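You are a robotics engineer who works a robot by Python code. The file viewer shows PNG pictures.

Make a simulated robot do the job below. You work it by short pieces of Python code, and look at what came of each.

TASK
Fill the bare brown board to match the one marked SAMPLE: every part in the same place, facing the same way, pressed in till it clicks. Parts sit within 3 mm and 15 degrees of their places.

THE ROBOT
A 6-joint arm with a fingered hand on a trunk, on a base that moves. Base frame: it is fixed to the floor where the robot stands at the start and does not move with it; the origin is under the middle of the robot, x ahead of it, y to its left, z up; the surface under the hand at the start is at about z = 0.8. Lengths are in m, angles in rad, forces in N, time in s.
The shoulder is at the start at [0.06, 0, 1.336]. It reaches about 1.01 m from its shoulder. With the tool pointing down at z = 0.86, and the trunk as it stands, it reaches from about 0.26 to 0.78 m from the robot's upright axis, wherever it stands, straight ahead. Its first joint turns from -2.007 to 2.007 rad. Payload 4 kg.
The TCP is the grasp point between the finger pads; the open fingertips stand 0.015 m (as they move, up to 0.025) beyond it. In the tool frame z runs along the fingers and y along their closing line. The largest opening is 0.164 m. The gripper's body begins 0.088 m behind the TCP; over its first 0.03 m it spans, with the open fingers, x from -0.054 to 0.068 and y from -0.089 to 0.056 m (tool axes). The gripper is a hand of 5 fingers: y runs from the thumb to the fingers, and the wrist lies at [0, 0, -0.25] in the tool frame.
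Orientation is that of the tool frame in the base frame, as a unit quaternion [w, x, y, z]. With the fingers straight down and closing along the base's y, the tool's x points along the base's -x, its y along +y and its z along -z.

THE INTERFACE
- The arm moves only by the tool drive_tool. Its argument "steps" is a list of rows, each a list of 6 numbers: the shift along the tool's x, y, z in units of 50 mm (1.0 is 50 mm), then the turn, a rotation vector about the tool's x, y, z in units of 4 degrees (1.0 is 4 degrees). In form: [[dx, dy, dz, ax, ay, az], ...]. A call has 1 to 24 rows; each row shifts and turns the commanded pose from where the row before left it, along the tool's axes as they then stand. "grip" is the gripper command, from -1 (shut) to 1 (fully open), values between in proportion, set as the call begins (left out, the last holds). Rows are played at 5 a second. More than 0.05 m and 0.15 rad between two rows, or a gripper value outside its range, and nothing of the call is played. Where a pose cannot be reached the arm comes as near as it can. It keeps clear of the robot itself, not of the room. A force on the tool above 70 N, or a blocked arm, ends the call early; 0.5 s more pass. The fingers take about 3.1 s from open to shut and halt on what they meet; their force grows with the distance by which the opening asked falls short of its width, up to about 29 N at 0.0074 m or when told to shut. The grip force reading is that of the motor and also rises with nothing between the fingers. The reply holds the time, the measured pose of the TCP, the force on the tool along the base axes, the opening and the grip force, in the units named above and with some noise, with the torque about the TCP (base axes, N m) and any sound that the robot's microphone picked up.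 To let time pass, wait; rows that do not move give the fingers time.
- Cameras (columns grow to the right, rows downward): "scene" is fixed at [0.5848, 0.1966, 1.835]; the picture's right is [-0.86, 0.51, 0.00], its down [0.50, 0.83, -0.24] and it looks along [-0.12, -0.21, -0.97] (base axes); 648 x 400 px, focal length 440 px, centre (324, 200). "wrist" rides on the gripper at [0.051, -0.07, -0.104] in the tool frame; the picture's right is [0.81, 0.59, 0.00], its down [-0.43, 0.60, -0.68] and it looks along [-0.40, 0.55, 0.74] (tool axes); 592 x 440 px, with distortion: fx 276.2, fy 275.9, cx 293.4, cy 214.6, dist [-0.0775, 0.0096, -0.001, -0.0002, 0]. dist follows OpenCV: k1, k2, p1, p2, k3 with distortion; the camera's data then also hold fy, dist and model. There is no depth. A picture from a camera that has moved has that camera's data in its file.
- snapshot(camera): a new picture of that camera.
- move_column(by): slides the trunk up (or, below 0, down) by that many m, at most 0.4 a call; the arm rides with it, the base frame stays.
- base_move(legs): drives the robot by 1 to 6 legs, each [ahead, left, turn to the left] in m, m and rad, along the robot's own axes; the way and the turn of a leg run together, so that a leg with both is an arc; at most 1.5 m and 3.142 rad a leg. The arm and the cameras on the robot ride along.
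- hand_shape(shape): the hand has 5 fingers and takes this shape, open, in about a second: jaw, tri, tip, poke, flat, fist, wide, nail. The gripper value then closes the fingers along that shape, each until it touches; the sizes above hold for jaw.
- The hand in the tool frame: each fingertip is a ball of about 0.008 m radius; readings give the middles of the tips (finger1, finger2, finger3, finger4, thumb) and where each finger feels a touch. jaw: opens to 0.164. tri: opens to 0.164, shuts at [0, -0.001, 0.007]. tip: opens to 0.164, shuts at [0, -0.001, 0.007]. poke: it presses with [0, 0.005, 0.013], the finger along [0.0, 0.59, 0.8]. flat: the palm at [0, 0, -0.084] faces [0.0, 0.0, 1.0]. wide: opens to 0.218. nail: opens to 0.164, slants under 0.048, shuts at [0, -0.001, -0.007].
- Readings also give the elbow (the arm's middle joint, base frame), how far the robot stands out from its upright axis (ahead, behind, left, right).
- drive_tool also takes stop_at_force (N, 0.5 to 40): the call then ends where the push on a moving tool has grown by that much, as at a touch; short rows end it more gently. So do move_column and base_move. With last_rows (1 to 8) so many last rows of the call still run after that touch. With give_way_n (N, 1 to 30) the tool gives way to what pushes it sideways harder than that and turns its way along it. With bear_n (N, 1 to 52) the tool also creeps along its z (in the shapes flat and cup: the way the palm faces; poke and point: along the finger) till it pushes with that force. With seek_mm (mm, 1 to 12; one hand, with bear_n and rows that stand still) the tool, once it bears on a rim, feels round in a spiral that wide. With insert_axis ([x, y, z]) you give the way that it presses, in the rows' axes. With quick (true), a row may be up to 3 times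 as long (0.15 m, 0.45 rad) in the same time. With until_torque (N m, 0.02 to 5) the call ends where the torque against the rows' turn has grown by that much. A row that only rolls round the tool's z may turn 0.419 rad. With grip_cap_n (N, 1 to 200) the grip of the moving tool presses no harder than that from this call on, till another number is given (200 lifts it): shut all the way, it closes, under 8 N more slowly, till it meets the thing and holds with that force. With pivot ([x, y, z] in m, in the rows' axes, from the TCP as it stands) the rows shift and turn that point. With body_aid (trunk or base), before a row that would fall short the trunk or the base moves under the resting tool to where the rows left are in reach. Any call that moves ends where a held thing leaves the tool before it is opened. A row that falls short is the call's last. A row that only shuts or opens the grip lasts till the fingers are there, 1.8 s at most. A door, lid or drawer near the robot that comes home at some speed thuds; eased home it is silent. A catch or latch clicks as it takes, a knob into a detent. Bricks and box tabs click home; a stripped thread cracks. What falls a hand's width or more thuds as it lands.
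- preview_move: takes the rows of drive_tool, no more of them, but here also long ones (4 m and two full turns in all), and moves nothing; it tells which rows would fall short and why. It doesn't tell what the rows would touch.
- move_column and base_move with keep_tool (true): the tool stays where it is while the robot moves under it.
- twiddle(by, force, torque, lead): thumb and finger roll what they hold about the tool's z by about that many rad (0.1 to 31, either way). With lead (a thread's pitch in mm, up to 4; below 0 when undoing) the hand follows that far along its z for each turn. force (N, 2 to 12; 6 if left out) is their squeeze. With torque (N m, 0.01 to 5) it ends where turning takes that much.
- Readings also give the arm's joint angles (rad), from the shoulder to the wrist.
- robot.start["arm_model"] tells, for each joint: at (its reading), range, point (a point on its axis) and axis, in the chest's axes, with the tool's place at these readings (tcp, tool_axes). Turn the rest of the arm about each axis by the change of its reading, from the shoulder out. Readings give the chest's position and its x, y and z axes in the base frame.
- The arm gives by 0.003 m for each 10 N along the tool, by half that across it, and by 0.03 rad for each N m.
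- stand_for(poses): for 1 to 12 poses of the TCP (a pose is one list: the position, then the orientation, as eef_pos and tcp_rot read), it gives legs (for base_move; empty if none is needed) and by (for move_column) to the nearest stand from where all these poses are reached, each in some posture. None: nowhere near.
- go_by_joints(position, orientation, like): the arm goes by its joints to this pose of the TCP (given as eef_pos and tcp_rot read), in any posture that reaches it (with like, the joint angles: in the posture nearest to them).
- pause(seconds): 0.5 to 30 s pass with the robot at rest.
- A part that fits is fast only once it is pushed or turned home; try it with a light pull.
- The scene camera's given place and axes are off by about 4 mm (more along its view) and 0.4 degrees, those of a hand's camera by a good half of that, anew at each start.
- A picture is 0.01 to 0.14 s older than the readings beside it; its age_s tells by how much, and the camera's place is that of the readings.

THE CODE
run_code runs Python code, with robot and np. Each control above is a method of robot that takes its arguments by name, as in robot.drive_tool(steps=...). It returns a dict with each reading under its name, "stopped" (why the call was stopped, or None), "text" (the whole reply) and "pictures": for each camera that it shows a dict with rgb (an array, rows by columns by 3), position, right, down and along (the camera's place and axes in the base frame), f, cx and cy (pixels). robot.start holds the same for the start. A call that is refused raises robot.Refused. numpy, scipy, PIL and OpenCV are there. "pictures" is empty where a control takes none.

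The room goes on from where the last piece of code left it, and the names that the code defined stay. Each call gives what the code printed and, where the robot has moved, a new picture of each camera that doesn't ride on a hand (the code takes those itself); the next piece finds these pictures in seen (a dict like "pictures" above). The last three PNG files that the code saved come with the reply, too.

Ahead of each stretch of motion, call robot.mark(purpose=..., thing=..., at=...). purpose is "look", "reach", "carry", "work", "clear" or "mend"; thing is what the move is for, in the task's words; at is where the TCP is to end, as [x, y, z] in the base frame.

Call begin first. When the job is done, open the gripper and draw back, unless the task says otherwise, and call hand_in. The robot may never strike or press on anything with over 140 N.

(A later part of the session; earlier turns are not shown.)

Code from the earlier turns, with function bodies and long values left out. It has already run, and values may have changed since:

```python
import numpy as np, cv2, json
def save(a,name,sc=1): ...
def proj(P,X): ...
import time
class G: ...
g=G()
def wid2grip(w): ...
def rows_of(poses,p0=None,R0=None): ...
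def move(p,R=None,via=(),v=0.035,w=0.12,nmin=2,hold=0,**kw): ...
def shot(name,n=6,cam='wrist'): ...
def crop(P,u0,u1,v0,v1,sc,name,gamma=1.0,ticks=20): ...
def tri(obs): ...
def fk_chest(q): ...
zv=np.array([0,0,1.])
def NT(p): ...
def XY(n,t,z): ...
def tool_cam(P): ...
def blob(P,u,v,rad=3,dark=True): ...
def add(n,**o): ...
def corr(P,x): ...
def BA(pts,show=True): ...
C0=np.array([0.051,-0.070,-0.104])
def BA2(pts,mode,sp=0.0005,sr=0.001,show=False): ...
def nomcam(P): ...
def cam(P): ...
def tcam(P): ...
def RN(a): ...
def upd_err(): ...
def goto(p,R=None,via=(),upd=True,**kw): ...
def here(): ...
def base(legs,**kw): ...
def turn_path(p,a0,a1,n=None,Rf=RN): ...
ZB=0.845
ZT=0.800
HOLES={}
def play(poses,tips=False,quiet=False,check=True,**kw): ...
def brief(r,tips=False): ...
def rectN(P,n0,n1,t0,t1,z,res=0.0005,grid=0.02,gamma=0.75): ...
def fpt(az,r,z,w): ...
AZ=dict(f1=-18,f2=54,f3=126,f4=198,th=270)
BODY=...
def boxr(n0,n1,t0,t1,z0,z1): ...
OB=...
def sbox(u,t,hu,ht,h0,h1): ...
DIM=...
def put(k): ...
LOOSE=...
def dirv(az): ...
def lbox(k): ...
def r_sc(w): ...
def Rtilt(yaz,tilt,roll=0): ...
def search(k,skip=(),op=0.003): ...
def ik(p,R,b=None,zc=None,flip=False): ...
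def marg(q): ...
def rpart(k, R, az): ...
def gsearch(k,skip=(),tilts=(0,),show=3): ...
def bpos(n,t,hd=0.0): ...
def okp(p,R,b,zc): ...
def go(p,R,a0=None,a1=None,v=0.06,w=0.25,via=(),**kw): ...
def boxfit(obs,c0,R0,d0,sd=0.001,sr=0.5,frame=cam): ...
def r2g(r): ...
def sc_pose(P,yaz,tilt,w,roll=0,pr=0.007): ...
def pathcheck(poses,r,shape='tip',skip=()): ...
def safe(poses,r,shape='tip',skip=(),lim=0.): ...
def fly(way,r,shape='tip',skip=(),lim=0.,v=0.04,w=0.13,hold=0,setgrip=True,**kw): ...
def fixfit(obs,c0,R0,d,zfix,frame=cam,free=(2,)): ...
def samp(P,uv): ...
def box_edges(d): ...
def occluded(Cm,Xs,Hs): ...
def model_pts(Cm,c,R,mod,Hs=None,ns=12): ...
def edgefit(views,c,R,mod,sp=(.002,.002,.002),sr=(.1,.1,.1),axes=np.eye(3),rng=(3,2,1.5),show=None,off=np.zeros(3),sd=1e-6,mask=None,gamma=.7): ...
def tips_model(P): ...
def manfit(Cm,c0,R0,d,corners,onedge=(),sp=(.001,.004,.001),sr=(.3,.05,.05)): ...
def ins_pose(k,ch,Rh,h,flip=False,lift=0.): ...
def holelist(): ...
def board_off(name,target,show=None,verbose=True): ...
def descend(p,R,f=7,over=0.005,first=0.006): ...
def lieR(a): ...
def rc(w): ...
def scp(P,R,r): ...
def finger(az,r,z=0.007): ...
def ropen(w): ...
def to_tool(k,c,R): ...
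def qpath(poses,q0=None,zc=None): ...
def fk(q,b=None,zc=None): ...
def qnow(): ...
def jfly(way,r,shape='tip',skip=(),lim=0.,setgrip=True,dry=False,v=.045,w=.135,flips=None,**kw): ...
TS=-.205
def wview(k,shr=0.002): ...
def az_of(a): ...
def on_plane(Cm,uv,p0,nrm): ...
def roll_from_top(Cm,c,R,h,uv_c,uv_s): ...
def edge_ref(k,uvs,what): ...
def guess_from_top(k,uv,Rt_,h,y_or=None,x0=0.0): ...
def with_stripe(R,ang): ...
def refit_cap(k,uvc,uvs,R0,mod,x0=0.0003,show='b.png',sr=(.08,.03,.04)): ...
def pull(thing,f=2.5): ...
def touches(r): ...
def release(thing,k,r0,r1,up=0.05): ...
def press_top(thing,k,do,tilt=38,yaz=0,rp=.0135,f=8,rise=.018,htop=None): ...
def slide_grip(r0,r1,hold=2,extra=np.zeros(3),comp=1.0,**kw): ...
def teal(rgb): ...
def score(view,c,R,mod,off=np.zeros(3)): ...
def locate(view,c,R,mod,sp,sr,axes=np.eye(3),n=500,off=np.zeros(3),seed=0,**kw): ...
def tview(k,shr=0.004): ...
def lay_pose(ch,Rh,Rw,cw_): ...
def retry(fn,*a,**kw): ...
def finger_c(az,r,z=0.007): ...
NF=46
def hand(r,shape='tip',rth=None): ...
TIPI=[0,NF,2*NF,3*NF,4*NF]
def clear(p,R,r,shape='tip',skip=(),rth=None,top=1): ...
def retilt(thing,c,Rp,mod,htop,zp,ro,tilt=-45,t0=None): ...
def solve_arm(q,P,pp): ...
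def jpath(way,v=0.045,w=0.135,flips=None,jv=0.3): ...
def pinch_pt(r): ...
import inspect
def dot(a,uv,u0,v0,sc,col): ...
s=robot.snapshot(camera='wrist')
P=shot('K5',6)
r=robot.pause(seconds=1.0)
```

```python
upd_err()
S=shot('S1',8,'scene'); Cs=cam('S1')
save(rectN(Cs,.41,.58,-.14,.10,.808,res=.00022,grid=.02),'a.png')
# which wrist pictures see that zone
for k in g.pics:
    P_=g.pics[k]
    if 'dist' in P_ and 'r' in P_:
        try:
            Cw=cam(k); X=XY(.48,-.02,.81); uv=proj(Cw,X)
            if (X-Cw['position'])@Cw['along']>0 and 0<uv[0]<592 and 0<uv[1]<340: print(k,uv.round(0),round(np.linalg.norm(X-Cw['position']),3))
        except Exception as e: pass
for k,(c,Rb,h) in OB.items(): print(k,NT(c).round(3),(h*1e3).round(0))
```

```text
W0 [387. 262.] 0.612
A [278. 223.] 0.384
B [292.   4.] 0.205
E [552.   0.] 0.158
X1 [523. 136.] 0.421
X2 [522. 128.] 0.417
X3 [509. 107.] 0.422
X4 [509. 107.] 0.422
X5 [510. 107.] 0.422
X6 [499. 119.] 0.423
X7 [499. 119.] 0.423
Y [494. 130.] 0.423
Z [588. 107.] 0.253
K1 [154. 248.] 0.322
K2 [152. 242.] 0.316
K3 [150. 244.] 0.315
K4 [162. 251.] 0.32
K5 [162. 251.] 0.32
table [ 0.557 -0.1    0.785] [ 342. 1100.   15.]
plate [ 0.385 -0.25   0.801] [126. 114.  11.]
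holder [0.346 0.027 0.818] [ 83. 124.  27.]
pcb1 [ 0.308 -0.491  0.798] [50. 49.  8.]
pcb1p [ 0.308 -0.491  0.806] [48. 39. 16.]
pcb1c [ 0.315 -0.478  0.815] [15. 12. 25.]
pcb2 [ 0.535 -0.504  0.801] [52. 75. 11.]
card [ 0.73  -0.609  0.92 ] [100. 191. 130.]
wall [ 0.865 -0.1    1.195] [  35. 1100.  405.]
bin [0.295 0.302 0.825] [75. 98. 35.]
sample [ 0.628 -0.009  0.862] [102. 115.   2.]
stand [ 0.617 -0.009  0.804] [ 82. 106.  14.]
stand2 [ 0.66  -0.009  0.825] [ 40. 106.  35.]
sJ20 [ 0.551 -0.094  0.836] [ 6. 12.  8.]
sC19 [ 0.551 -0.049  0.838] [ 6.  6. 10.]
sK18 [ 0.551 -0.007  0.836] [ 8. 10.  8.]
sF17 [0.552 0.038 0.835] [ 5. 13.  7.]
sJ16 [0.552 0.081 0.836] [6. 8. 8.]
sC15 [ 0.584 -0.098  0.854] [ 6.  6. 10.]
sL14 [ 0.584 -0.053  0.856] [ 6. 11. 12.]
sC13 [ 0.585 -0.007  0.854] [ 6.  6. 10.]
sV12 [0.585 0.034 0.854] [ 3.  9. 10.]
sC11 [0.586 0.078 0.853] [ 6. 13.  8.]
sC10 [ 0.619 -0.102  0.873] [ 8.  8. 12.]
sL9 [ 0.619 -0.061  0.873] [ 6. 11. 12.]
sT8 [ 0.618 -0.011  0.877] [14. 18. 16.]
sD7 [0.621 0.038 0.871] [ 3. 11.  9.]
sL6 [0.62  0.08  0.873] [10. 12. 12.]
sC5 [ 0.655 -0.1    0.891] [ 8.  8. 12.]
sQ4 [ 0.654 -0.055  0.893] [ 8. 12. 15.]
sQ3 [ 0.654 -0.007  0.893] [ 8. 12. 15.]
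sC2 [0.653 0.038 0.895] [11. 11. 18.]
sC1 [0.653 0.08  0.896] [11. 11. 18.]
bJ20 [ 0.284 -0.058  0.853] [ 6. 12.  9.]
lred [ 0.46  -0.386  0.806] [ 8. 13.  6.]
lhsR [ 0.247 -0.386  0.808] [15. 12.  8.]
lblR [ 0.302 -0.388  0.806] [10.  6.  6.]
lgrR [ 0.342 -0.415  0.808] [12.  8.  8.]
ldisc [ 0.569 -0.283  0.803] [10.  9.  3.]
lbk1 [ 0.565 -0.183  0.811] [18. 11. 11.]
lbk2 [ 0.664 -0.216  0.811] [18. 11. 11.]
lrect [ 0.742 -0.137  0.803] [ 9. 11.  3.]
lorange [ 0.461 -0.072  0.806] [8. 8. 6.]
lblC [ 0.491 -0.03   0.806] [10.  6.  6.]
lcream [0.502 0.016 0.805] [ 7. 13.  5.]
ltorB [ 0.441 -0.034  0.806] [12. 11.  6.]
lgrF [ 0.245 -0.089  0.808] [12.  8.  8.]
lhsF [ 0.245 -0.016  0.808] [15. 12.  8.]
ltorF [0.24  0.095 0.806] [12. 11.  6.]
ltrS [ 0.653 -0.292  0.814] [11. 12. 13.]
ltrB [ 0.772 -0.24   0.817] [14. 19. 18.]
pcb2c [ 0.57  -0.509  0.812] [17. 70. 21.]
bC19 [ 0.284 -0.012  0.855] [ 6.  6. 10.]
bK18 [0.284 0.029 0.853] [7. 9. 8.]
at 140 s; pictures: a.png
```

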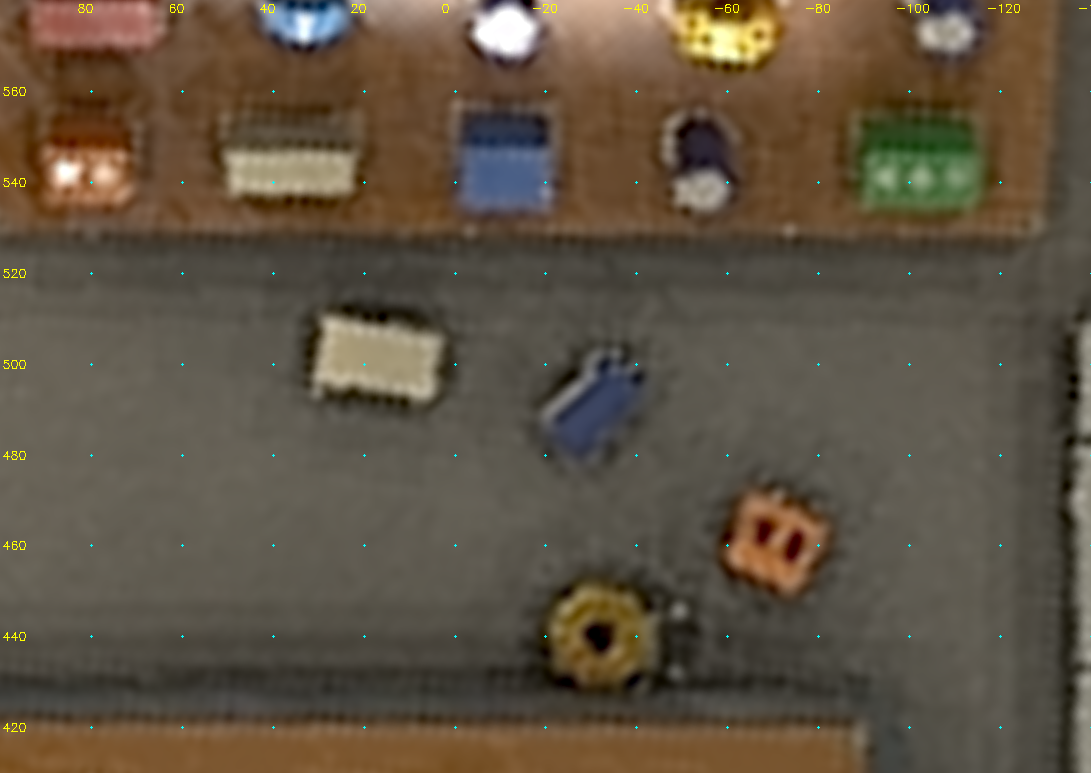

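```python
print(BODY.round(3)); print(AZ,NF,TIPI)
def drawOB(Cm,a,u0,v0,sc,keys,col=(0,255,255)):
    for k in keys:
        c,Rb,h=OB[k]
        S=np.array([[i,j,l] for i in(-1,1) for j in(-1,1) for l in(-1,1)])
        for i in range(8):
            for j in range(i):
                if np.abs(S[i]-S[j]).sum()==2:
                    X=c+(np.linspace(S[i],S[j],12)*h)@Rb.T
                    if ((X-Cm['position'])@Cm['along']<.02).any(): continue
                    uv=(proj(Cm,X)-[u0,v0]+.5)*sc
                    cv2.polylines(a,[uv.astype(np.int32)],False,col,1)
    return a
Cm=cam('A'); a=crop(Cm,200,380,150,300,6,None,.7,10); save(drawOB(Cm,a,200,150,6,['sample','sJ20','sK18','sF17','sJ16','sC19','lcream','lblC','lorange','ltorB','holder']),'a.png')
Cm=cam('S1'); a=crop(Cm,280,400,210,330,8,None,.7,10); save(drawOB(Cm,a,280,210,8,['sample','sJ20','sK18','sF17','sJ16','sC19','lcream','lblC','lorange','ltorB','holder']),'b.png')
```

```text
[[ 0.04   0.013 -0.102  0.014]
 [ 0.025  0.034 -0.102  0.014]
 [ 0.     0.042 -0.102  0.014]
 [-0.025  0.034 -0.102  0.014]
 [-0.04   0.013 -0.102  0.014]
 [-0.04  -0.013 -0.102  0.014]
 [-0.025 -0.034 -0.102  0.014]
 [-0.    -0.042 -0.102  0.014]
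 [ 0.025 -0.034 -0.102  0.014]
 [ 0.04  -0.013 -0.102  0.014]
 [ 0.04   0.013 -0.122  0.014]
 [ 0.025  0.034 -0.122  0.014]
 [ 0.     0.042 -0.122  0.014]
 [-0.025  0.034 -0.122  0.014]
 [-0.04   0.013 -0.122  0.014]
 [-0.04  -0.013 -0.122  0.014]
 [-0.025 -0.034 -0.122  0.014]
 [-0.    -0.042 -0.122  0.014]
 [ 0.025 -0.034 -0.122  0.014]
 [ 0.04  -0.013 -0.122  0.014]
 [ 0.029  0.009 -0.145  0.015]
 [ 0.018  0.024 -0.145  0.015]
 [ 0.     0.03  -0.145  0.015]
 [-0.018  0.024 -0.145  0.015]
 [-0.029  0.009 -0.145  0.015]
 [-0.029 -0.009 -0.145  0.015]
 [-0.018 -0.024 -0.145  0.015]
 [-0.    -0.03  -0.145  0.015]
 [ 0.018 -0.024 -0.145  0.015]
 [ 0.029 -0.009 -0.145  0.015]
 [ 0.024  0.008 -0.18   0.015]
 [ 0.015  0.02  -0.18   0.015]
 [ 0.     0.025 -0.18   0.015]
 [-0.015  0.02  -0.18   0.015]
 [-0.024  0.008 -0.18   0.015]
 [-0.024 -0.008 -0.18   0.015]
 [-0.015 -0.02  -0.18   0.015]
 [-0.    -0.025 -0.18   0.015]
 [ 0.015 -0.02  -0.18   0.015]
 [ 0.024 -0.008 -0.18   0.015]
 [ 0.029  0.009 -0.215  0.015]
 [ 0.018  0.024 -0.215  0.015]
 [ 0.     0.03  -0.215  0.015]
 [-0.018  0.024 -0.215  0.015]
 [-0.029  0.009 -0.215  0.015]
 [-0.029 -0.009 -0.215  0.015]
 [-0.018 -0.024 -0.215  0.015]
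 [-0.    -0.03  -0.215  0.015]
 [ 0.018 -0.024 -0.215  0.015]
 [ 0.029 -0.009 -0.215  0.015]
 [ 0.034  0.011 -0.25   0.02 ]
 [ 0.021  0.029 -0.25   0.02 ]
 [ 0.     0.036 -0.25   0.02 ]
 [-0.021  0.029 -0.25   0.02 ]
 [-0.034  0.011 -0.25   0.02 ]
 [-0.034 -0.011 -0.25   0.02 ]
 [-0.021 -0.029 -0.25   0.02 ]
 [-0.    -0.036 -0.25   0.02 ]
 [ 0.021 -0.029 -0.25   0.02 ]
 [ 0.034 -0.011 -0.25   0.02 ]
 [ 0.056 -0.077 -0.114  0.019]
 [ 0.04  -0.055 -0.14   0.012]]
{'f1': -18, 'f2': 54, 'f3': 126, 'f4': 198, 'th': 270} 46 [0, 46, 92, 138, 184]
at 140 s; pictures: a.png, b.png
```

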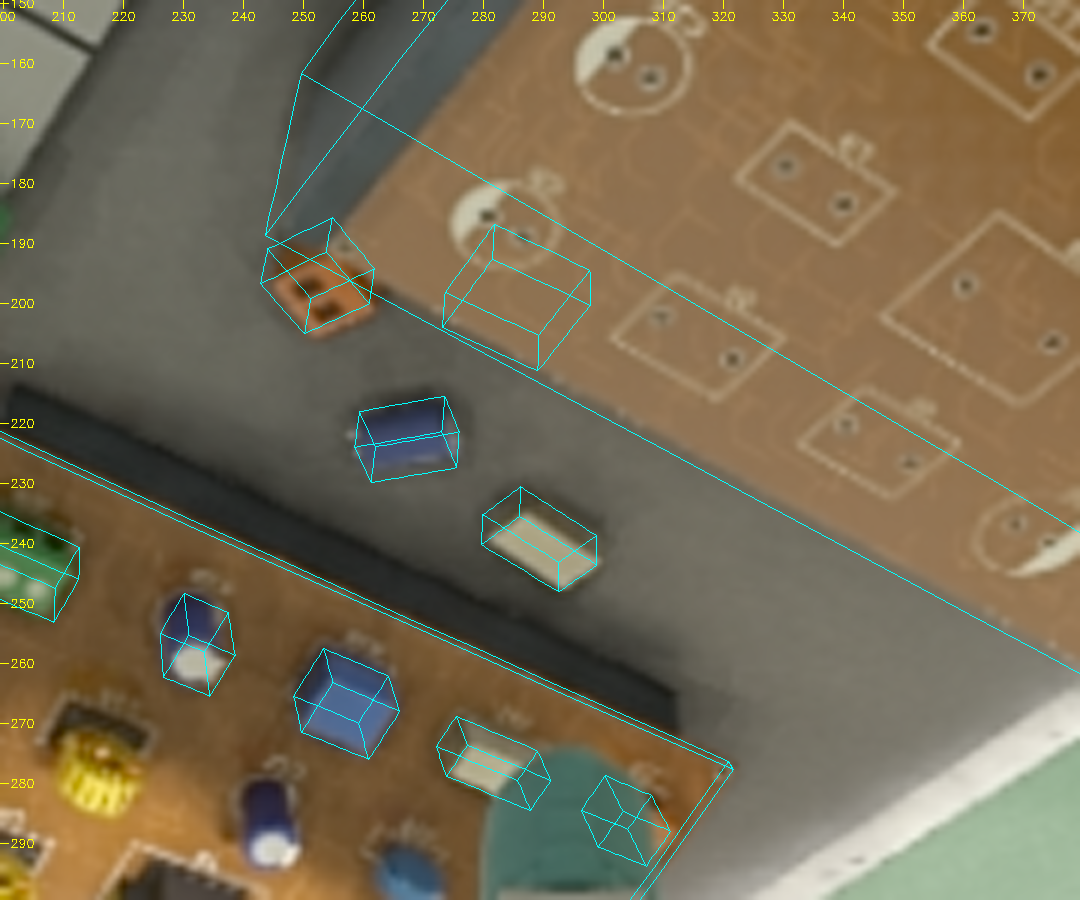

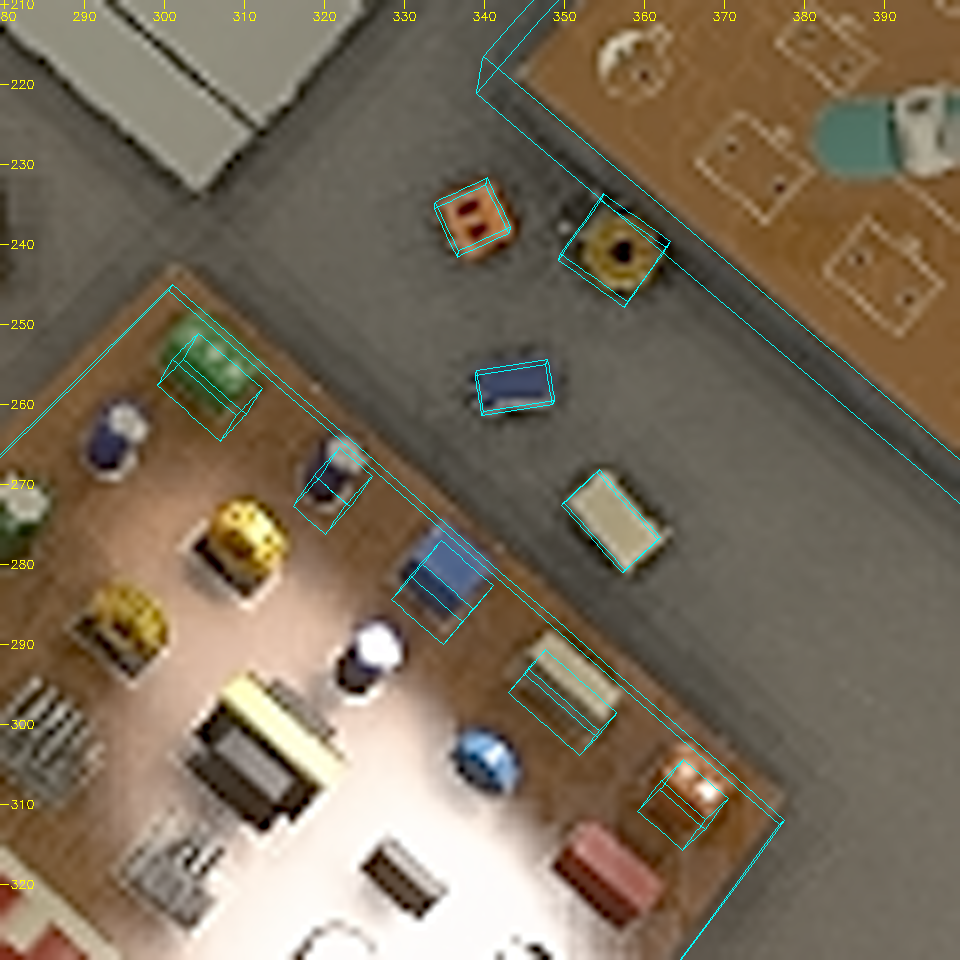

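```python
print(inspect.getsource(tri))
CA,CS=cam('A'),cam('S1')
def topc(k): c,Rb,h=OB[k]; return c+Rb[:,2]*h[2]
c,Rb,h=OB['sample']; cor=c+Rb@(h*[-1,1,1])
D=[]
for nm,a,b,m in[('C19',(232,260),(322.6,266),topc('sC19')),('K18',(257,268.7),(336,279.75),topc('sK18')),('corner',(321.5,277.5),(377.25,308.9),cor),('C13',(245.3,291.2),(326.75,290.1),topc('sC13'))]:
    X=tri([(CA,a),(CS,b)]); X=X[0] if isinstance(X,tuple) else X; print(nm,NT(X),NT(m),(NT(X-m)*1e3).round(1)); D.append(X-m)
print(NT(CA['position']))
```

```text
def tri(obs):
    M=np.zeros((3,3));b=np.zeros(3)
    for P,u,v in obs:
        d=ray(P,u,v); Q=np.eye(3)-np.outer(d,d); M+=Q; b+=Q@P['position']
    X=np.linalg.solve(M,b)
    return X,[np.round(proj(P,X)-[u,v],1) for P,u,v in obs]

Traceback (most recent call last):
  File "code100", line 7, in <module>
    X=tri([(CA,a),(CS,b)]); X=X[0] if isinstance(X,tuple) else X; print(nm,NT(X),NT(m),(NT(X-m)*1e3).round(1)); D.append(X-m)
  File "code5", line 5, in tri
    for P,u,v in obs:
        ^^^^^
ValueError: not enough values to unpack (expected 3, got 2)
at 140 s; pictures: none, as the robot has not moved
```

```python
D=[]
for nm,a,b,m in[('C19',(232,260),(322.6,266),topc('sC19')),('K18',(257,268.7),(336,279.75),topc('sK18')),('corner',(321.5,277.5),(377.25,308.9),cor),('C13',(245.3,291.2),(326.75,290.1),topc('sC13'))]:
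    X,e=tri([(CA,*a),(CS,*b)]); print(nm,NT(X),NT(m),(NT(X-m)*1e3).round(1),e); D.append(X-m)
print(NT(CA['position']))
a=crop(CS,280,400,240,360,8,None,.9,10); save(a,'a.png')
a=crop(CA,150,330,230,380,6,None,.8,10); save(a,'b.png')
```

```text
C19 [ 0.5408 -0.0522  0.851 ] [ 0.546  -0.0487  0.8472] [-5.1 -3.5  3.8] [array([-0.2, -0. ]), array([0.1, 0. ])]
K18 [ 0.544  -0.0106  0.8454] [ 0.5477 -0.0071  0.8436] [-3.8 -3.5  1.8] [array([ 0.1, -0. ]), array([-0.1, -0. ])]
corner [0.5304 0.1009 0.8226] [0.535  0.106  0.8185] [-4.6 -5.1  4.1] [array([-0.2, -0. ]), array([ 0.1, -0. ])]
C13 [ 0.5751 -0.0102  0.867 ] [ 0.5799 -0.0072  0.8638] [-4.9 -3.   3.3] [array([-0.4, -0.1]), array([0.2, 0. ])]
[ 0.2502 -0.1606  1.0841]
at 140 s; pictures: a.png, b.png
```

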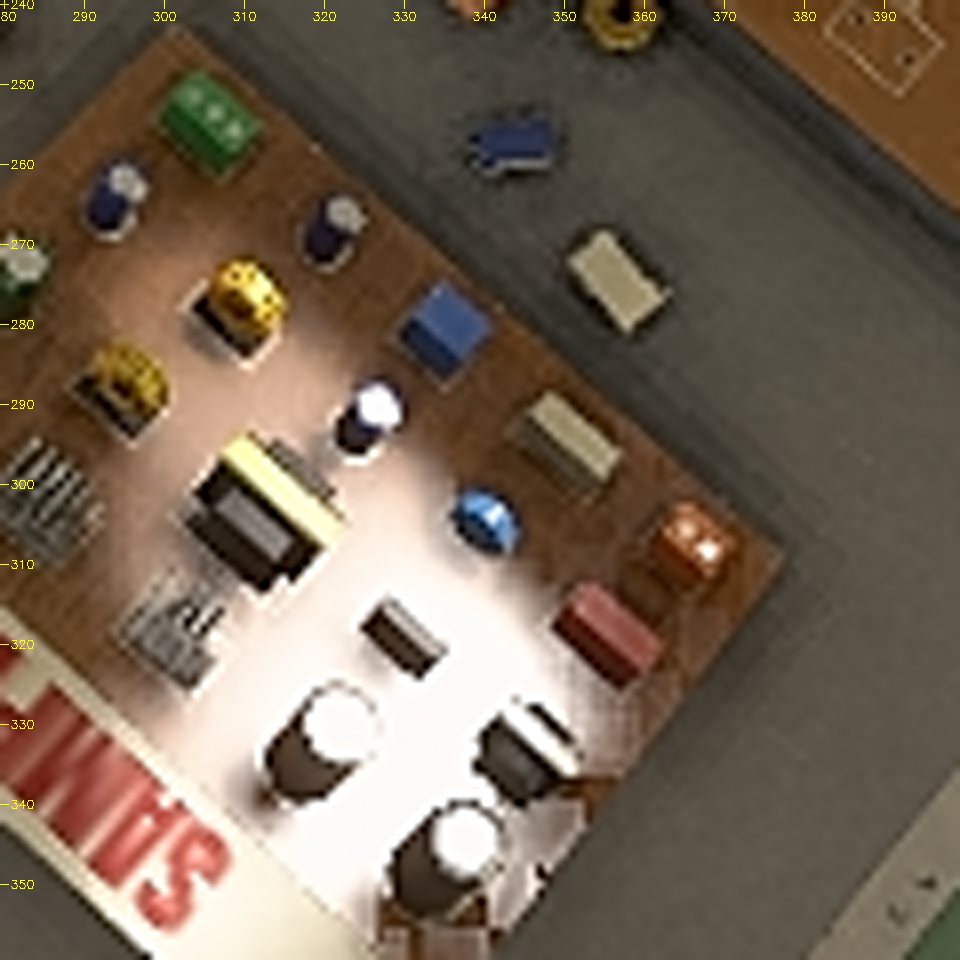

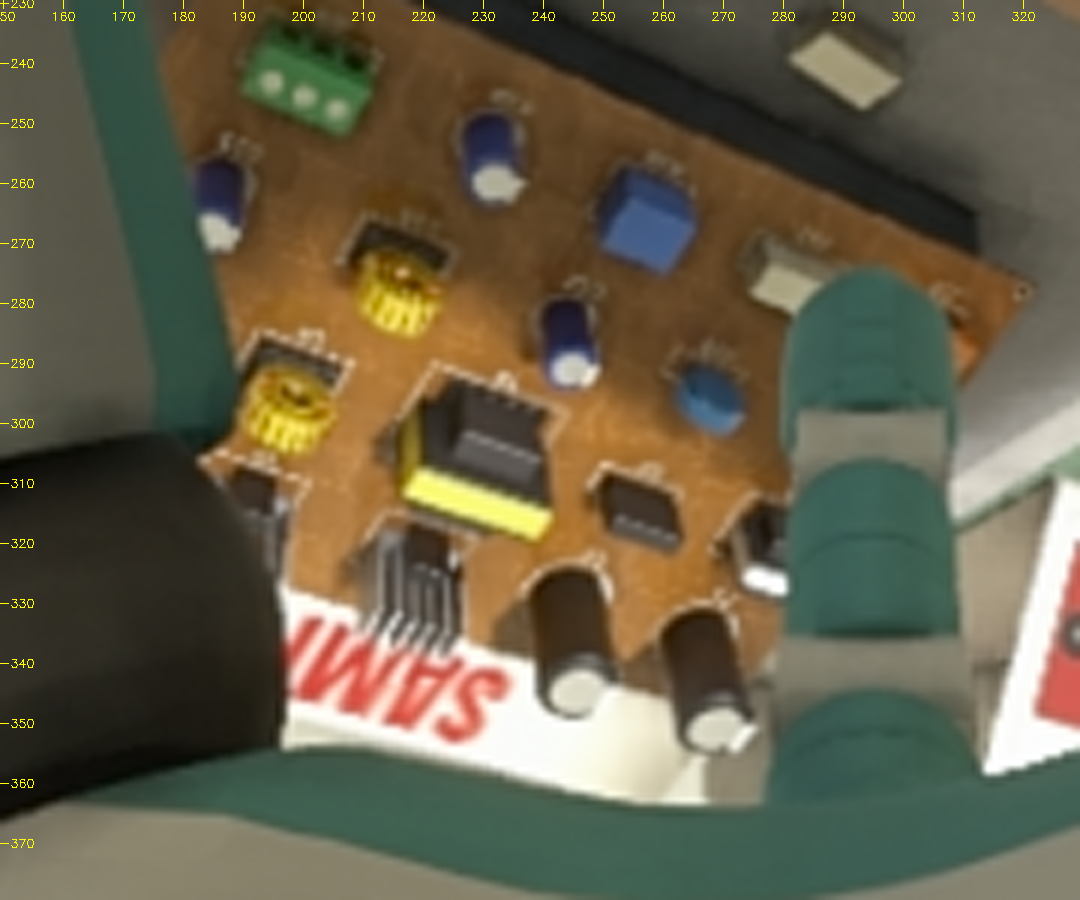

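```python
dS=XY(-.0046,-.0038,.0033)
for k in list(OB):
    if k in('sample','stand','stand2') or (k[0]=='s' and k[1:] in HOLES): c,Rb,h=OB[k]; OB[k]=(c+dS,Rb,h)
from functools import lru_cache
_hand=hand
@lru_cache(4000)
def _hc(r,shape,rth): return _hand(r,shape,rth)
def hand(r,shape='tip',rth=None): return _hc(round(float(r),4),shape,rth)
def ssearch(k,modes=('fwd','rev','len+','len-'),shapes=('tip','jaw'),dyaw=(-15,0,15),rolls=(-10,0,10),tilts=range(-20,56,5),gap=.0025,skip=(),top=3,offs=(0,)):
    ty,n,t,az=LOOSE[k]; w,th,h=np.array(DIM[ty])/1e3; a=dirv(az); res={}
    for nm,yaz,wd in(('fwd',az,w),('rev',az+180,w),('len+',az+90,h),('len-',az-90,h)):
        if nm not in modes: continue
        for shape in shapes:
            L=[]
            for of in offs:
              P=XY(n,t,ZT+max(th/2,.0098))+(a if nm in('fwd','rev') else np.cross(zv,a))*of
              for dy in dyaw:
                for rl in rolls:
                  for tl in tilts:
                    R=Rtilt(yaz+dy,tl,rl); r0=rc(wd); r1=rc(wd+2*gap); Pz=P+zv*abs(R[2,0])*(wd/2+.008+gap)
                    c=min(clear(scp(Pz,R,r1),R,r1,shape,skip=('l'+k,)+skip),clear(scp(Pz,R,r0),R,r0,shape,skip=('l'+k,)+skip))
                    L.append((min(c[0],4)-.05*abs(dy)-.1*abs(rl),dy,rl,tl,of,c))
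            L.sort(key=lambda x:-x[0]); print(k,nm,shape,[(x[1],x[2],x[3],x[4],x[5]) for x in L[:top]])
t0=time.time(); ssearch('cream',offs=(-.004,0)); print(time.time()-t0)
```

```text
cream fwd tip [(0, 10, 35, -0.004, (2.8, 'table', 'f3')), (0, 10, 40, -0.004, (2.8, 'sK18', 'th')), (0, 10, 45, -0.004, (2.8, 'table', 'f3'))]
cream fwd jaw [(0, 0, 50, 0, (-3.7, 'sF17', 'f4')), (0, -10, 40, 0, (-3.5, 'sF17', 'f4')), (0, -10, 45, 0, (-3.5, 'lblC', 'f2'))]
cream rev tip [(0, 0, 25, 0, (-5.3, 'sample', 'f2')), (0, 0, 20, 0, (-5.6, 'sF17', 'f2')), (0, -10, 15, -0.004, (-4.7, 'holder', 'th'))]
cream rev jaw [(0, 0, 25, 0, (-5.3, 'sample', 'f2')), (0, 10, 20, 0, (-4.5, 'holder', 'th')), (0, 0, 20, 0, (-5.6, 'sF17', 'f2'))]
cream len+ tip [(15, 10, 40, 0, (-6.6, 'sample', 'f2')), (15, 10, 40, -0.004, (-6.8, 'sample', 'f2')), (15, 10, 45, -0.004, (-6.9, 'stand', 'f2'))]
cream len+ jaw [(0, 10, 45, 0, (-2.8, 'sample', 'f2')), (0, 10, 50, 0, (-3.1, 'stand', 'f2')), (0, 10, 40, 0, (-3.2, 'sF17', 'f1'))]
cream len- tip [(15, -10, 45, 0, (-4.1, 'sD7', 'f4')), (15, -10, 40, -0.004, (-4.6, 'holder', 'f1')), (15, -10, 40, 0, (-4.6, 'holder', 'f1'))]
cream len- jaw [(15, -10, 55, 0, (-2.5, 'stand', 'f3')), (15, -10, 45, -0.004, (-2.7, 'sample', 'f3')), (15, -10, 50, -0.004, (-2.9, 'stand', 'f3'))]
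11.58712649345398
at 140 s; pictures: none, as the robot has not moved
```

```python
ssearch('orange',top=2,dyaw=(-20,0,20),tilts=range(-30,56,10),rolls=(-15,0,15))
ssearch('blC',top=2,dyaw=(-15,0,15),tilts=range(-30,56,10),rolls=(-15,0,15))
ssearch('torB',top=2,dyaw=(-30,0,30),tilts=range(-30,56,10),rolls=(-15,0,15),skip=('lorange','lblC','lcream'))
```

```text
orange fwd tip [(-20, 0, 50, 0, (-2.8, 'sJ20', 'f2')), (0, 15, 50, 0, (-3.6, 'holder', 'th'))]
orange fwd jaw [(0, 0, 50, 0, (-7.9, 'holder', 'f4')), (0, -15, 50, 0, (-7.0, 'sC19', 'f2'))]
orange rev tip [(20, 0, 10, 0, (-4.2, 'holder', 'f3')), (20, 0, 0, 0, (-5.0, 'sample', 'f4'))]
orange rev jaw [(20, -15, 10, 0, (-1.3, 'holder', 'f3')), (20, 0, 10, 0, (-4.4, 'lblC', 'f4'))]
orange len+ tip [(0, 15, 30, 0, (2.8, 'table', 'f3')), (0, 15, 20, 0, (1.6, 'lbk1', 'f4'))]
orange len+ jaw [(20, 15, 0, 0, (-3.9, 'holder', 'f1')), (20, 15, 10, 0, (-5.7, 'holder', 'f1'))]
orange len- tip [(0, -15, 20, 0, (-8.4, 'holder', 'f3')), (20, -15, 20, 0, (-7.9, 'stand', 'f1'))]
orange len- jaw [(0, -15, 10, 0, (-6.5, 'holder', 'f3')), (20, -15, 40, 0, (-6.0, 'holder', 'f4'))]
blC fwd tip [(0, 0, 20, 0, (-6.2, 'holder', 'f4')), (15, 15, 30, 0, (-4.2, 'sK18', 'f2'))]
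blC fwd jaw [(0, 0, 20, 0, (-4.8, 'sK18', 'f2')), (15, 15, 20, 0, (-3.8, 'ltorB', 'f4'))]
blC rev tip [(0, -15, 20, 0, (-3.1, 'holder', 'f2')), (15, 0, 30, 0, (-5.1, 'sC19', 'th'))]
blC rev jaw [(0, -15, 20, 0, (-3.1, 'holder', 'f2')), (15, 0, 30, 0, (-5.1, 'sC19', 'th'))]
blC len+ tip [(-15, 0, 20, 0, (-4.4, 'holder', 'f1')), (0, 15, 10, 0, (-4.4, 'sC19', 'f3'))]
blC len+ jaw [(-15, 0, 20, 0, (-4.2, 'sC19', 'f3')), (0, 15, 10, 0, (-4.4, 'sC19', 'f3'))]
blC len- tip [(15, 0, 50, 0, (-5.8, 'holder', 'f3')), (-15, 15, 20, 0, (-4.6, 'sK18', 'th'))]
blC len- jaw [(15, 0, 50, 0, (-5.8, 'holder', 'f3')), (0, 0, 30, 0, (-6.7, 'sample', 'f1'))]
torB fwd tip [(30, -15, 50, 0, (-9.6, 'holder', 'f3')), (30, -15, 40, 0, (-10.0, 'holder', 'f3'))]
torB fwd jaw [(30, -15, 50, 0, (-9.6, 'holder', 'f3')), (30, -15, 40, 0, (-10.0, 'holder', 'f3'))]
torB rev tip [(-30, 15, 50, 0, (-12.0, 'holder', 'f2')), (-30, 15, 40, 0, (-12.3, 'holder', 'f2'))]
torB rev jaw [(-30, 15, 50, 0, (-12.0, 'holder', 'f2')), (-30, 15, 40, 0, (-12.3, 'holder', 'f2'))]
torB len+ tip [(0, 0, 50, 0, (0.1, 'holder', 'f2')), (0, 15, 40, 0, (0.2, 'holder', 'f3'))]
torB len+ jaw [(30, 15, 50, 0, (-6.8, 'holder', 'f2')), (30, 15, 40, 0, (-9.6, 'holder', 'f4'))]
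torB len- tip [(0, 0, -10, 0, (-10.6, 'holder', 'f3')), (0, -15, 0, 0, (-12.6, 'holder', 'f2'))]
torB len- jaw [(0, -15, -10, 0, (-8.6, 'holder', 'f2')), (0, 0, -10, 0, (-10.6, 'holder', 'f3'))]
at 140 s; pictures: none, as the robot has not moved
```

```python
OB0=dict(OB)
for k in HOLES: put(k)
def blockers(p,R,r,skip,lim=1.0):
    return [(c[1][1:],c[0]) for c in clear(p,R,r,skip=skip,top=6) if c[0]<lim]
for k in ['F17','J16','C15','L14','C13','V12','C11','C10','L9','D7','C5','Q4','Q3','C2','C1']:
    w,th,h=np.array(DIM[k])/1e3; n,t,_=HOLES[k]; hp=h-.004
    if k in('L14','L9','V12'): hp=h-w/2+.002
    hp=max(hp,.011)
    for yaz in(0,180):
        s=''
        for tl in(15,25,35,45):
            R=Rtilt(yaz,tl); B={}
            for r_ in(rc(w)-.005,rc(w+.006)):
                for a,b in blockers(scp(XY(n,t,ZB+hp),R,r_),R,r_,('b'+k,)): B[a]=min(B.get(a,9),b)
            s+=' | %d: '%tl+','.join('%s%.0f'%(a+':',b) for a,b in B.items())
        print(k,yaz,s)
OB.clear(); OB.update(OB0)
print('strip')
for w in(.0125,.016,.022,.026):
  for tl in(-45,-55,-65,-75):
    R=Rtilt(0,tl); o=[]
    for r_ in(rc(w)-.005,ropen(w)):
        p=scp(XY(.225,TS,.811),R,r_); o.append(clear(p,R,r_)); q=ik(p,R)
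    print(w,tl,o,None if q is None else q.round(2),round(marg(q),2))
```

```text
F17 0  | 15: J16:-2,K18:-0 | 25: J16:-2,K18:-1 | 35: C11:-1,C13:0,K18:-1,J16:-1 | 45: C11:-6,C13:-4,T8:-2,K18:-1,J16:0
F17 180  | 15: J16:-2,K18:-1 | 25: J16:-2,K18:-1 | 35: K18:-2,J16:-1 | 45: K18:-1,J16:0
J16 0  | 15: F17:1 | 25: F17:0 | 35: F17:0 | 45: V12:-3,F17:-0
J16 180  | 15: C11:-4,F17:1 | 25: F17:0 | 35: F17:0 | 45: F17:-0
C15 0  | 15: J20:-2 | 25:  | 35: L9:-3 | 45: L9:-6,C10:-1
C15 180  | 15: C10:-10 | 25: C10:-4 | 35: J20:1 | 45: J20:-1
L14 0  | 15: T8:-4,C19:-1 | 25: T8:-6 | 35: T8:-10 | 45: T8:-13,C10:-4,L9:-1
L14 180  | 15: L9:-6,Q4:-4 | 25:  | 35:  | 45: J20:-3
C13 0  | 15: T8:-5,K18:-0 | 25: T8:-7 | 35: T8:-7 | 45: T8:-9,L9:-1,D7:1
C13 180  | 15: T8:-17 | 25: T8:-11 | 35: T8:-6 | 45: T8:-1,C19:-1
V12 0  | 15: T8:-4,F17:0,C11:-1,C13:1 | 25: T8:-7,C11:-1 | 35: T8:-9,L6:-2,C11:-0 | 45: T8:-14,L6:-6,C11:0
V12 180  | 15: D7:-4,C2:-2,C11:-0,C13:1 | 25: C11:-0 | 35: C11:0 | 45: K18:-2,J16:0,C11:0
C11 0  | 15: V12:0 | 25: V12:0 | 35: D7:1,V12:0 | 45: D7:-4,L6:1,V12:1
C11 180  | 15: L6:-4,C1:-13,V12:0 | 25: C1:-1,V12:0 | 35: V12:0 | 45: F17:-2,V12:1
C10 0  | 15: L9:-0 | 25: L9:-0 | 35: Q4:-1,L9:-0 | 45: Q4:-5,L9:-0
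C10 180  | 15: C5:-4,L9:-0 | 25: L9:-1 | 35: L9:-1 | 45: L9:-0
L9 0  | 15: L14:-6,T8:-6,C10:-4 | 25: T8:-5,C10:-4 | 35: T8:-5,C5:-3,Q3:-2,Q4:0,C10:-3 | 45: C5:-6,Q3:-6,Q4:-2,T8:-5,C10:-2
L9 180  | 15: Q4:-10,T8:-5,C10:-4 | 25: Q4:-4,T8:-5,C10:-3 | 35: T8:-5,C10:-2 | 45: C15:-4,L14:-1,T8:-5,C10:-2
D7 0  | 15: T8:-6,V12:-2,L6:-6,C1:-2 | 25: C1:-5,T8:-6,L6:-5,Q3:-2 | 35: C1:-9,Q3:-5,L6:-4,T8:-6 | 45: C1:-13,Q3:-10,L6:-3,T8:-6
D7 180  | 15: C2:-12,T8:-6,L6:-6 | 25: C2:-10,T8:-6,L6:-6 | 35: C2:-3,T8:-6,L6:-4 | 45: C11:-4,C13:-1,L6:-4,T8:-6
C5 0  | 15: C10:-4,Q4:-2 | 25: Q4:-1 | 35: Q4:-1 | 45: Q4:-1
C5 180  | 15: Q4:-2 | 25: Q4:-1 | 35: Q4:-1 | 45: L9:-4,Q4:-1
Q4 0  | 15: Q3:0 | 25: Q3:-1 | 35: Q3:-1 | 45: Q3:-1
Q4 180  | 15: Q3:0 | 25: T8:0,Q3:-1 | 35: T8:-4,Q3:-1 | 45: T8:-8,Q3:-1
Q3 0  | 15: T8:-2,C2:-4,Q4:0 | 25: C2:-4,Q4:-1 | 35: C2:-4,Q4:-1 | 45: C2:-4,Q4:-1
Q3 180  | 15: C2:-4,Q4:0 | 25: T8:-0,C2:-4,Q4:-1 | 35: T8:-2,C2:-4,Q4:-1 | 45: T8:-2,C2:-4,Q4:-1
C2 0  | 15: C1:-2 | 25: C1:-3 | 35: C1:-4 | 45: C1:-5,Q3:-0
C2 180  | 15: C1:-2 | 25: C1:-3 | 35: C1:-4 | 45: C1:-5,T8:-2,Q3:-0
C1 0  | 15: C2:-2 | 25: C2:-3 | 35: C2:-4 | 45: C2:-5
C1 180  | 15: C2:-2 | 25: C2:-3 | 35: C2:-4 | 45: C2:-5
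strip
0.0125 -45 [(4.0, 'table', 'f2'), (4.0, 'table', 'f2')] [ 1.35  1.45  0.    2.23 -1.15 -0.88 -0.73] 0.33
0.0125 -55 [(-0.1, 'table', 'th'), (4.0, 'table', 'f2')] [ 1.48  1.55  0.    2.12 -1.41 -0.94 -0.65] 0.44
0.0125 -65 [(-5.3, 'table', 'th'), (4.0, 'table', 'f2')] [1.58 1.65 0.   1.99 1.52 1.04 2.59] 0.37
0.0125 -75 [(-8.0, 'table', 'th'), (4.0, 'table', 'f2')] [1.63 1.76 0.   1.84 1.35 1.17 2.67] 0.24
0.016 -45 [(4.0, 'table', 'f2'), (4.0, 'table', 'f2')] [ 1.36  1.45  0.    2.23 -1.16 -0.87 -0.73] 0.34
0.016 -55 [(3.0, 'table', 'th'), (4.0, 'table', 'f2')] [ 1.49  1.55  0.    2.11 -1.41 -0.94 -0.65] 0.45
0.016 -65 [(-3.0, 'table', 'th'), (4.0, 'table', 'f2')] [1.58 1.66 0.   1.98 1.51 1.04 2.59] 0.37
0.016 -75 [(-9.6, 'table', 'th'), (4.0, 'table', 'f2')] [1.63 1.77 0.   1.83 1.35 1.17 2.67] 0.24
0.022 -45 [(4.0, 'table', 'f2'), (4.0, 'table', 'f2')] [ 1.37  1.46  0.    2.22 -1.17 -0.87 -0.73] 0.35
0.022 -55 [(4.0, 'table', 'f2'), (4.0, 'table', 'f2')] [ 1.5   1.56  0.    2.1  -1.43 -0.93 -0.65] 0.45
0.022 -65 [(1.5, 'table', 'th'), (4.0, 'table', 'f2')] [1.59 1.67 0.   1.97 1.5  1.03 2.59] 0.36
0.022 -75 [(-2.7, 'table', 'th'), (4.0, 'table', 'f2')] [1.64 1.78 0.   1.82 1.34 1.17 2.68] 0.24
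0.026 -45 [(4.0, 'table', 'f2'), (4.0, 'table', 'f2')] [ 1.38  1.47  0.    2.21 -1.18 -0.86 -0.74] 0.35
0.026 -55 [(4.0, 'table', 'f2'), (4.0, 'table', 'f2')] [ 1.51  1.57  0.    2.1  -1.43 -0.93 -0.65] 0.44
0.026 -65 [(4.0, 'table', 'f2'), (4.0, 'table', 'f2')] [1.6  1.67 0.   1.96 1.5  1.03 2.59] 0.36
0.026 -75 [(3.4, 'table', 'th'), (4.0, 'table', 'f2')] [1.64 1.79 0.   1.81 1.34 1.17 2.68] 0.24
at 140 s; pictures: none, as the robot has not moved
```

```python
ty,n,t,az=LOOSE['cream']
for rl in(0,4):
  for dy in(-10,-5,0,5,10):
    s=''
    for tl in(30,35,40,45):
        R=Rtilt(az+dy,tl,rl); P_=XY(n,t,.8088+.021*np.sin(np.radians(rl)))-dirv(az)*.003
        c=min(clear(scp(P_,R,r_),R,r_,skip=('lcream','table')) for r_ in(rc(.031),rc(.024))); s+=' %d:%s'%(tl,c)
    print(rl,dy,s)
R=Rtilt(az,40); p=scp(XY(n,t,.809),R,.04); print(ik(p,R),marg(ik(p,R)))
for r_ in(.02,.03,.04):
    Hs,nm=hand(r_); 
    for tl in(0,20,30,35,40,45):
        R=Rtilt(0,tl); W=(Hs[46:92,:3]-Hs[46,:3])@R.T; z=W[:,2]-Hs[46:92,3]; print(r_,tl,(z.min()*1e3).round(1),z.argmin(),end='; ')
    print()
```

```text
0 -10  30:(-8.4, 'sK18', 'th') 35:(-7.7, 'sK18', 'th') 40:(-6.8, 'sK18', 'th') 45:(-4.6, 'sK18', 'th')
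0 -5  30:(-5.7, 'sample', 'th') 35:(-3.3, 'sK18', 'th') 40:(-2.8, 'sK18', 'th') 45:(-1.5, 'sK18', 'th')
0 0  30:(-6.1, 'sample', 'th') 35:(-0.8, 'sample', 'th') 40:(-0.6, 'lblC', 'f2') 45:(-1.2, 'lblC', 'f2')
0 5  30:(-6.2, 'sample', 'th') 35:(-1.7, 'sF17', 'th') 40:(-2.3, 'sF17', 'th') 45:(-3.2, 'lblC', 'f2')
0 10  30:(-6.2, 'sample', 'th') 35:(-4.8, 'sF17', 'th') 40:(-5.6, 'sF17', 'th') 45:(-3.5, 'lblC', 'f2')
4 -10  30:(-8.0, 'sK18', 'th') 35:(-7.5, 'sK18', 'th') 40:(-6.8, 'sK18', 'th') 45:(-3.7, 'sK18', 'th')
4 -5  30:(-4.4, 'sample', 'th') 35:(-3.2, 'sK18', 'th') 40:(-2.7, 'sK18', 'th') 45:(-1.0, 'sK18', 'th')
4 0  30:(-4.8, 'sample', 'th') 35:(0.6, 'sample', 'th') 40:(0.8, 'lblC', 'f2') 45:(-0.0, 'lblC', 'f2')
4 5  30:(-4.9, 'sample', 'th') 35:(-1.3, 'sF17', 'th') 40:(-1.8, 'sF17', 'th') 45:(-0.1, 'sF17', 'th')
4 10  30:(-4.9, 'sample', 'th') 35:(-4.3, 'sF17', 'th') 40:(-4.8, 'sF17', 'th') 45:(-2.1, 'sF17', 'th')
[-0.4889  1.186   0.      2.0861  0.2623 -0.8235 -3.0891] -0.08710467795573429
0.02 0 -10.0 0; 0.02 20 -10.0 0; 0.02 30 -10.0 0; 0.02 35 -10.0 0; 0.02 40 -10.0 0; 0.02 45 -10.0 0; 
0.03 0 -10.0 0; 0.03 20 -10.0 0; 0.03 30 -10.0 0; 0.03 35 -10.0 0; 0.03 40 -10.0 0; 0.03 45 -10.0 0; 
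0.04 0 -10.0 0; 0.04 20 -10.0 0; 0.04 30 -10.0 0; 0.04 35 -10.0 0; 0.04 40 -10.0 0; 0.04 45 -10.0 0;
at 140 s; pictures: none, as the robot has not moved
```

```python
save(rectN(CS,.19,.70,.0,.50,.80,res=.0005,grid=.05),'a.png')
Cm=cam('A'); save(crop(Cm,280,592,180,400,4,None,.8,20),'b.png')
```

```text
at 140 s; pictures: a.png, b.png
```

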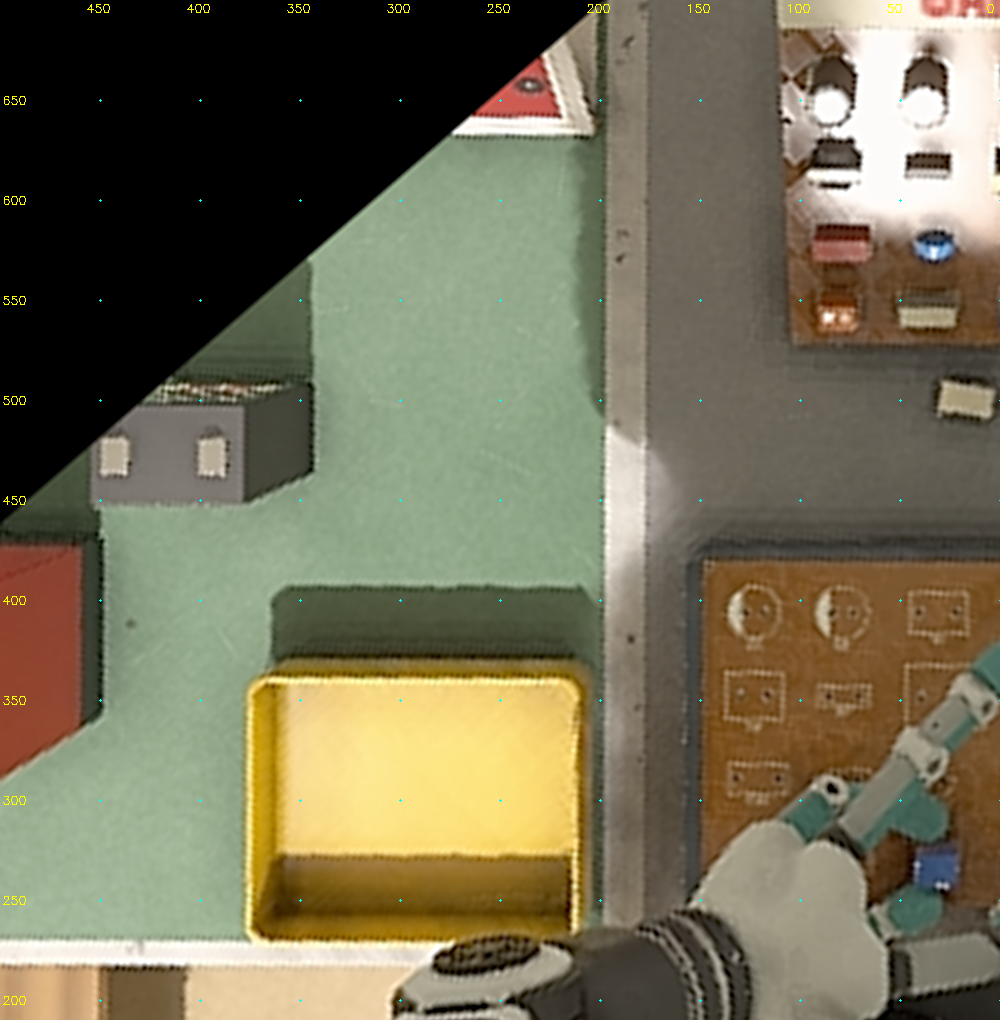

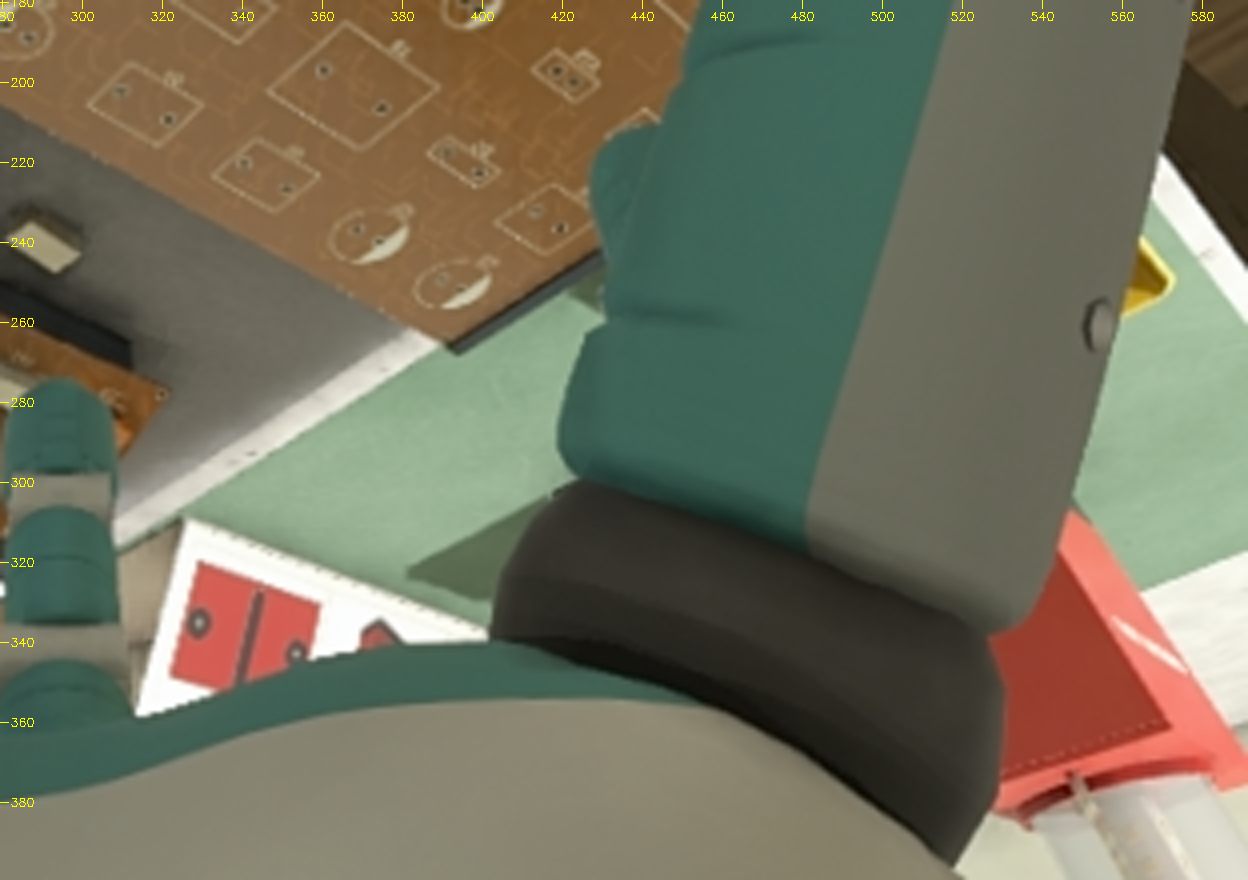

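```python
OB['bin']=boxr(.222,.372,.203,.368,.79,.86); OB['gbox']=boxr(.445,.512,.34,.46,.79,.90); OB['card2']=boxr(.625,.83,.19,.5,.79,1.05); OB['redbox']=boxr(.28,.45,.44,.65,.79,.98)
pw=XY(.485,.02,.925); Rw=Rtilt(20,0)
robot.mark(purpose='reach',thing='cream film capacitor',at=list(XY(.502,.016,.825)))
way=[(here()+[0,0,.035],g.R),(XY(.36,.02,.935),Rtilt(60,28)),(pw,Rw)]
r=jfly(way,.0355,setgrip=False,lim=-3,skip=('holder',))
if not r['stopped']:
    r=robot.hand_shape(shape='poke'); g.last=r; brief(r,True)
    P=shot('P1',6); save(np.clip(P['avg'],0,255).astype(np.uint8),'a.png')
```

```text
clearance 8.9 ('bK18', 'f2') 0 / 13
t 142.9 ntz [0.4853 0.0191 0.9269] err [ 0.5 -0.8  1.9] deg [-0.  -0.4 -0.1] F [0.2, 0.7, -0.3] w 0.0547 gf 0.1 stop 
t 144.5 ntz [0.4851 0.019  0.9269] err [-0.1 -0.1  0. ] deg [-0.  -0.4 -0. ] F [-0.8, -0.4, -1.1] w 0.0001 gf 0.1 stop 
    tips [[0.0238, -0.0089, -0.0287], [0.0153, 0.02, -0.0292], [-0.0156, 0.0204, -0.0298], [-0.024, -0.0081, -0.0292], [0.0002, 0.0022, 0.0064]] q [-0.417, 0.813, 0.0, 2.011, -0.014, 0.312, -0.23]
at 144 s; pictures: scene, a.png
```

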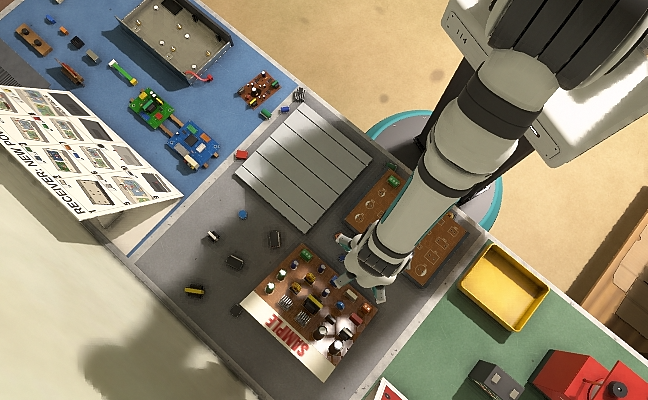

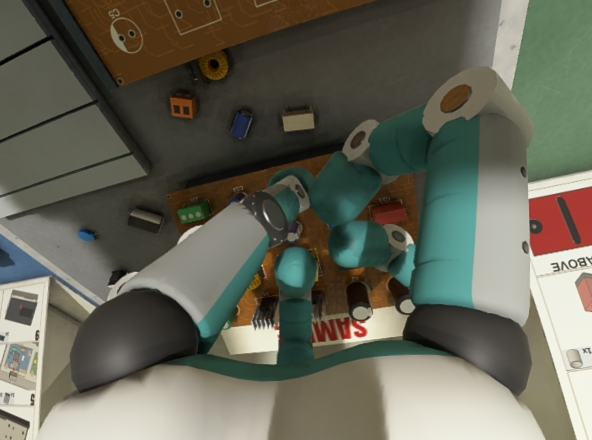

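```python
_hand0=_hand
def _hand(r,shape='tip',rth=None):
    if shape!='poke': return _hand0(r,shape,rth)
    def chain(az,pts):
        a=np.radians(az); pts=np.array(pts); s=np.r_[0,np.cumsum(np.linalg.norm(np.diff(pts,axis=0),axis=1))]; u=np.linspace(0,s[-1],NF)
        rr,zz=np.interp(u,s,pts[:,0]),np.interp(u,s,pts[:,1]); rad=np.where(u<.004,.010,.0115); return np.c_[rr*np.cos(a),rr*np.sin(a),zz,rad]
    F=[chain(AZ[k],[(.025,-.029),(.048,-.031),(.073,-.047),(.042,-.092)]) for k in('f1','f2','f3','f4')]+[chain(270,[(-.002,.0065),(.012,-.0125),(.027,-.04),(.042,-.092)])]
    return np.vstack(F+[BODY]),sum([[k]*NF for k in AZ],[])+['body']*len(BODY)
_hc.cache_clear()
Cm=cam('P1'); a=rectN(Cm,.42,.54,-.11,.06,.810,res=.00015,grid=.01); save(a,'a.png')
Hs,_=hand(0,'poke'); b=np.clip(P['avg'],0,255).astype(np.uint8); b=cv2.resize(b,None,fx=2,fy=2)
for h_ in Hs[:230:3]:
    uv=proj(tcam('P1'),h_[:3]); d_=np.linalg.norm(h_[:3]-C0)
    if np.abs(uv).max()<900: cv2.circle(b,tuple((uv*2).astype(int).tolist()),int(2*276*h_[3]/d_),(255,255,0),1)
save(b,'b.png')
```

```text
at 144 s; pictures: a.png, b.png
```

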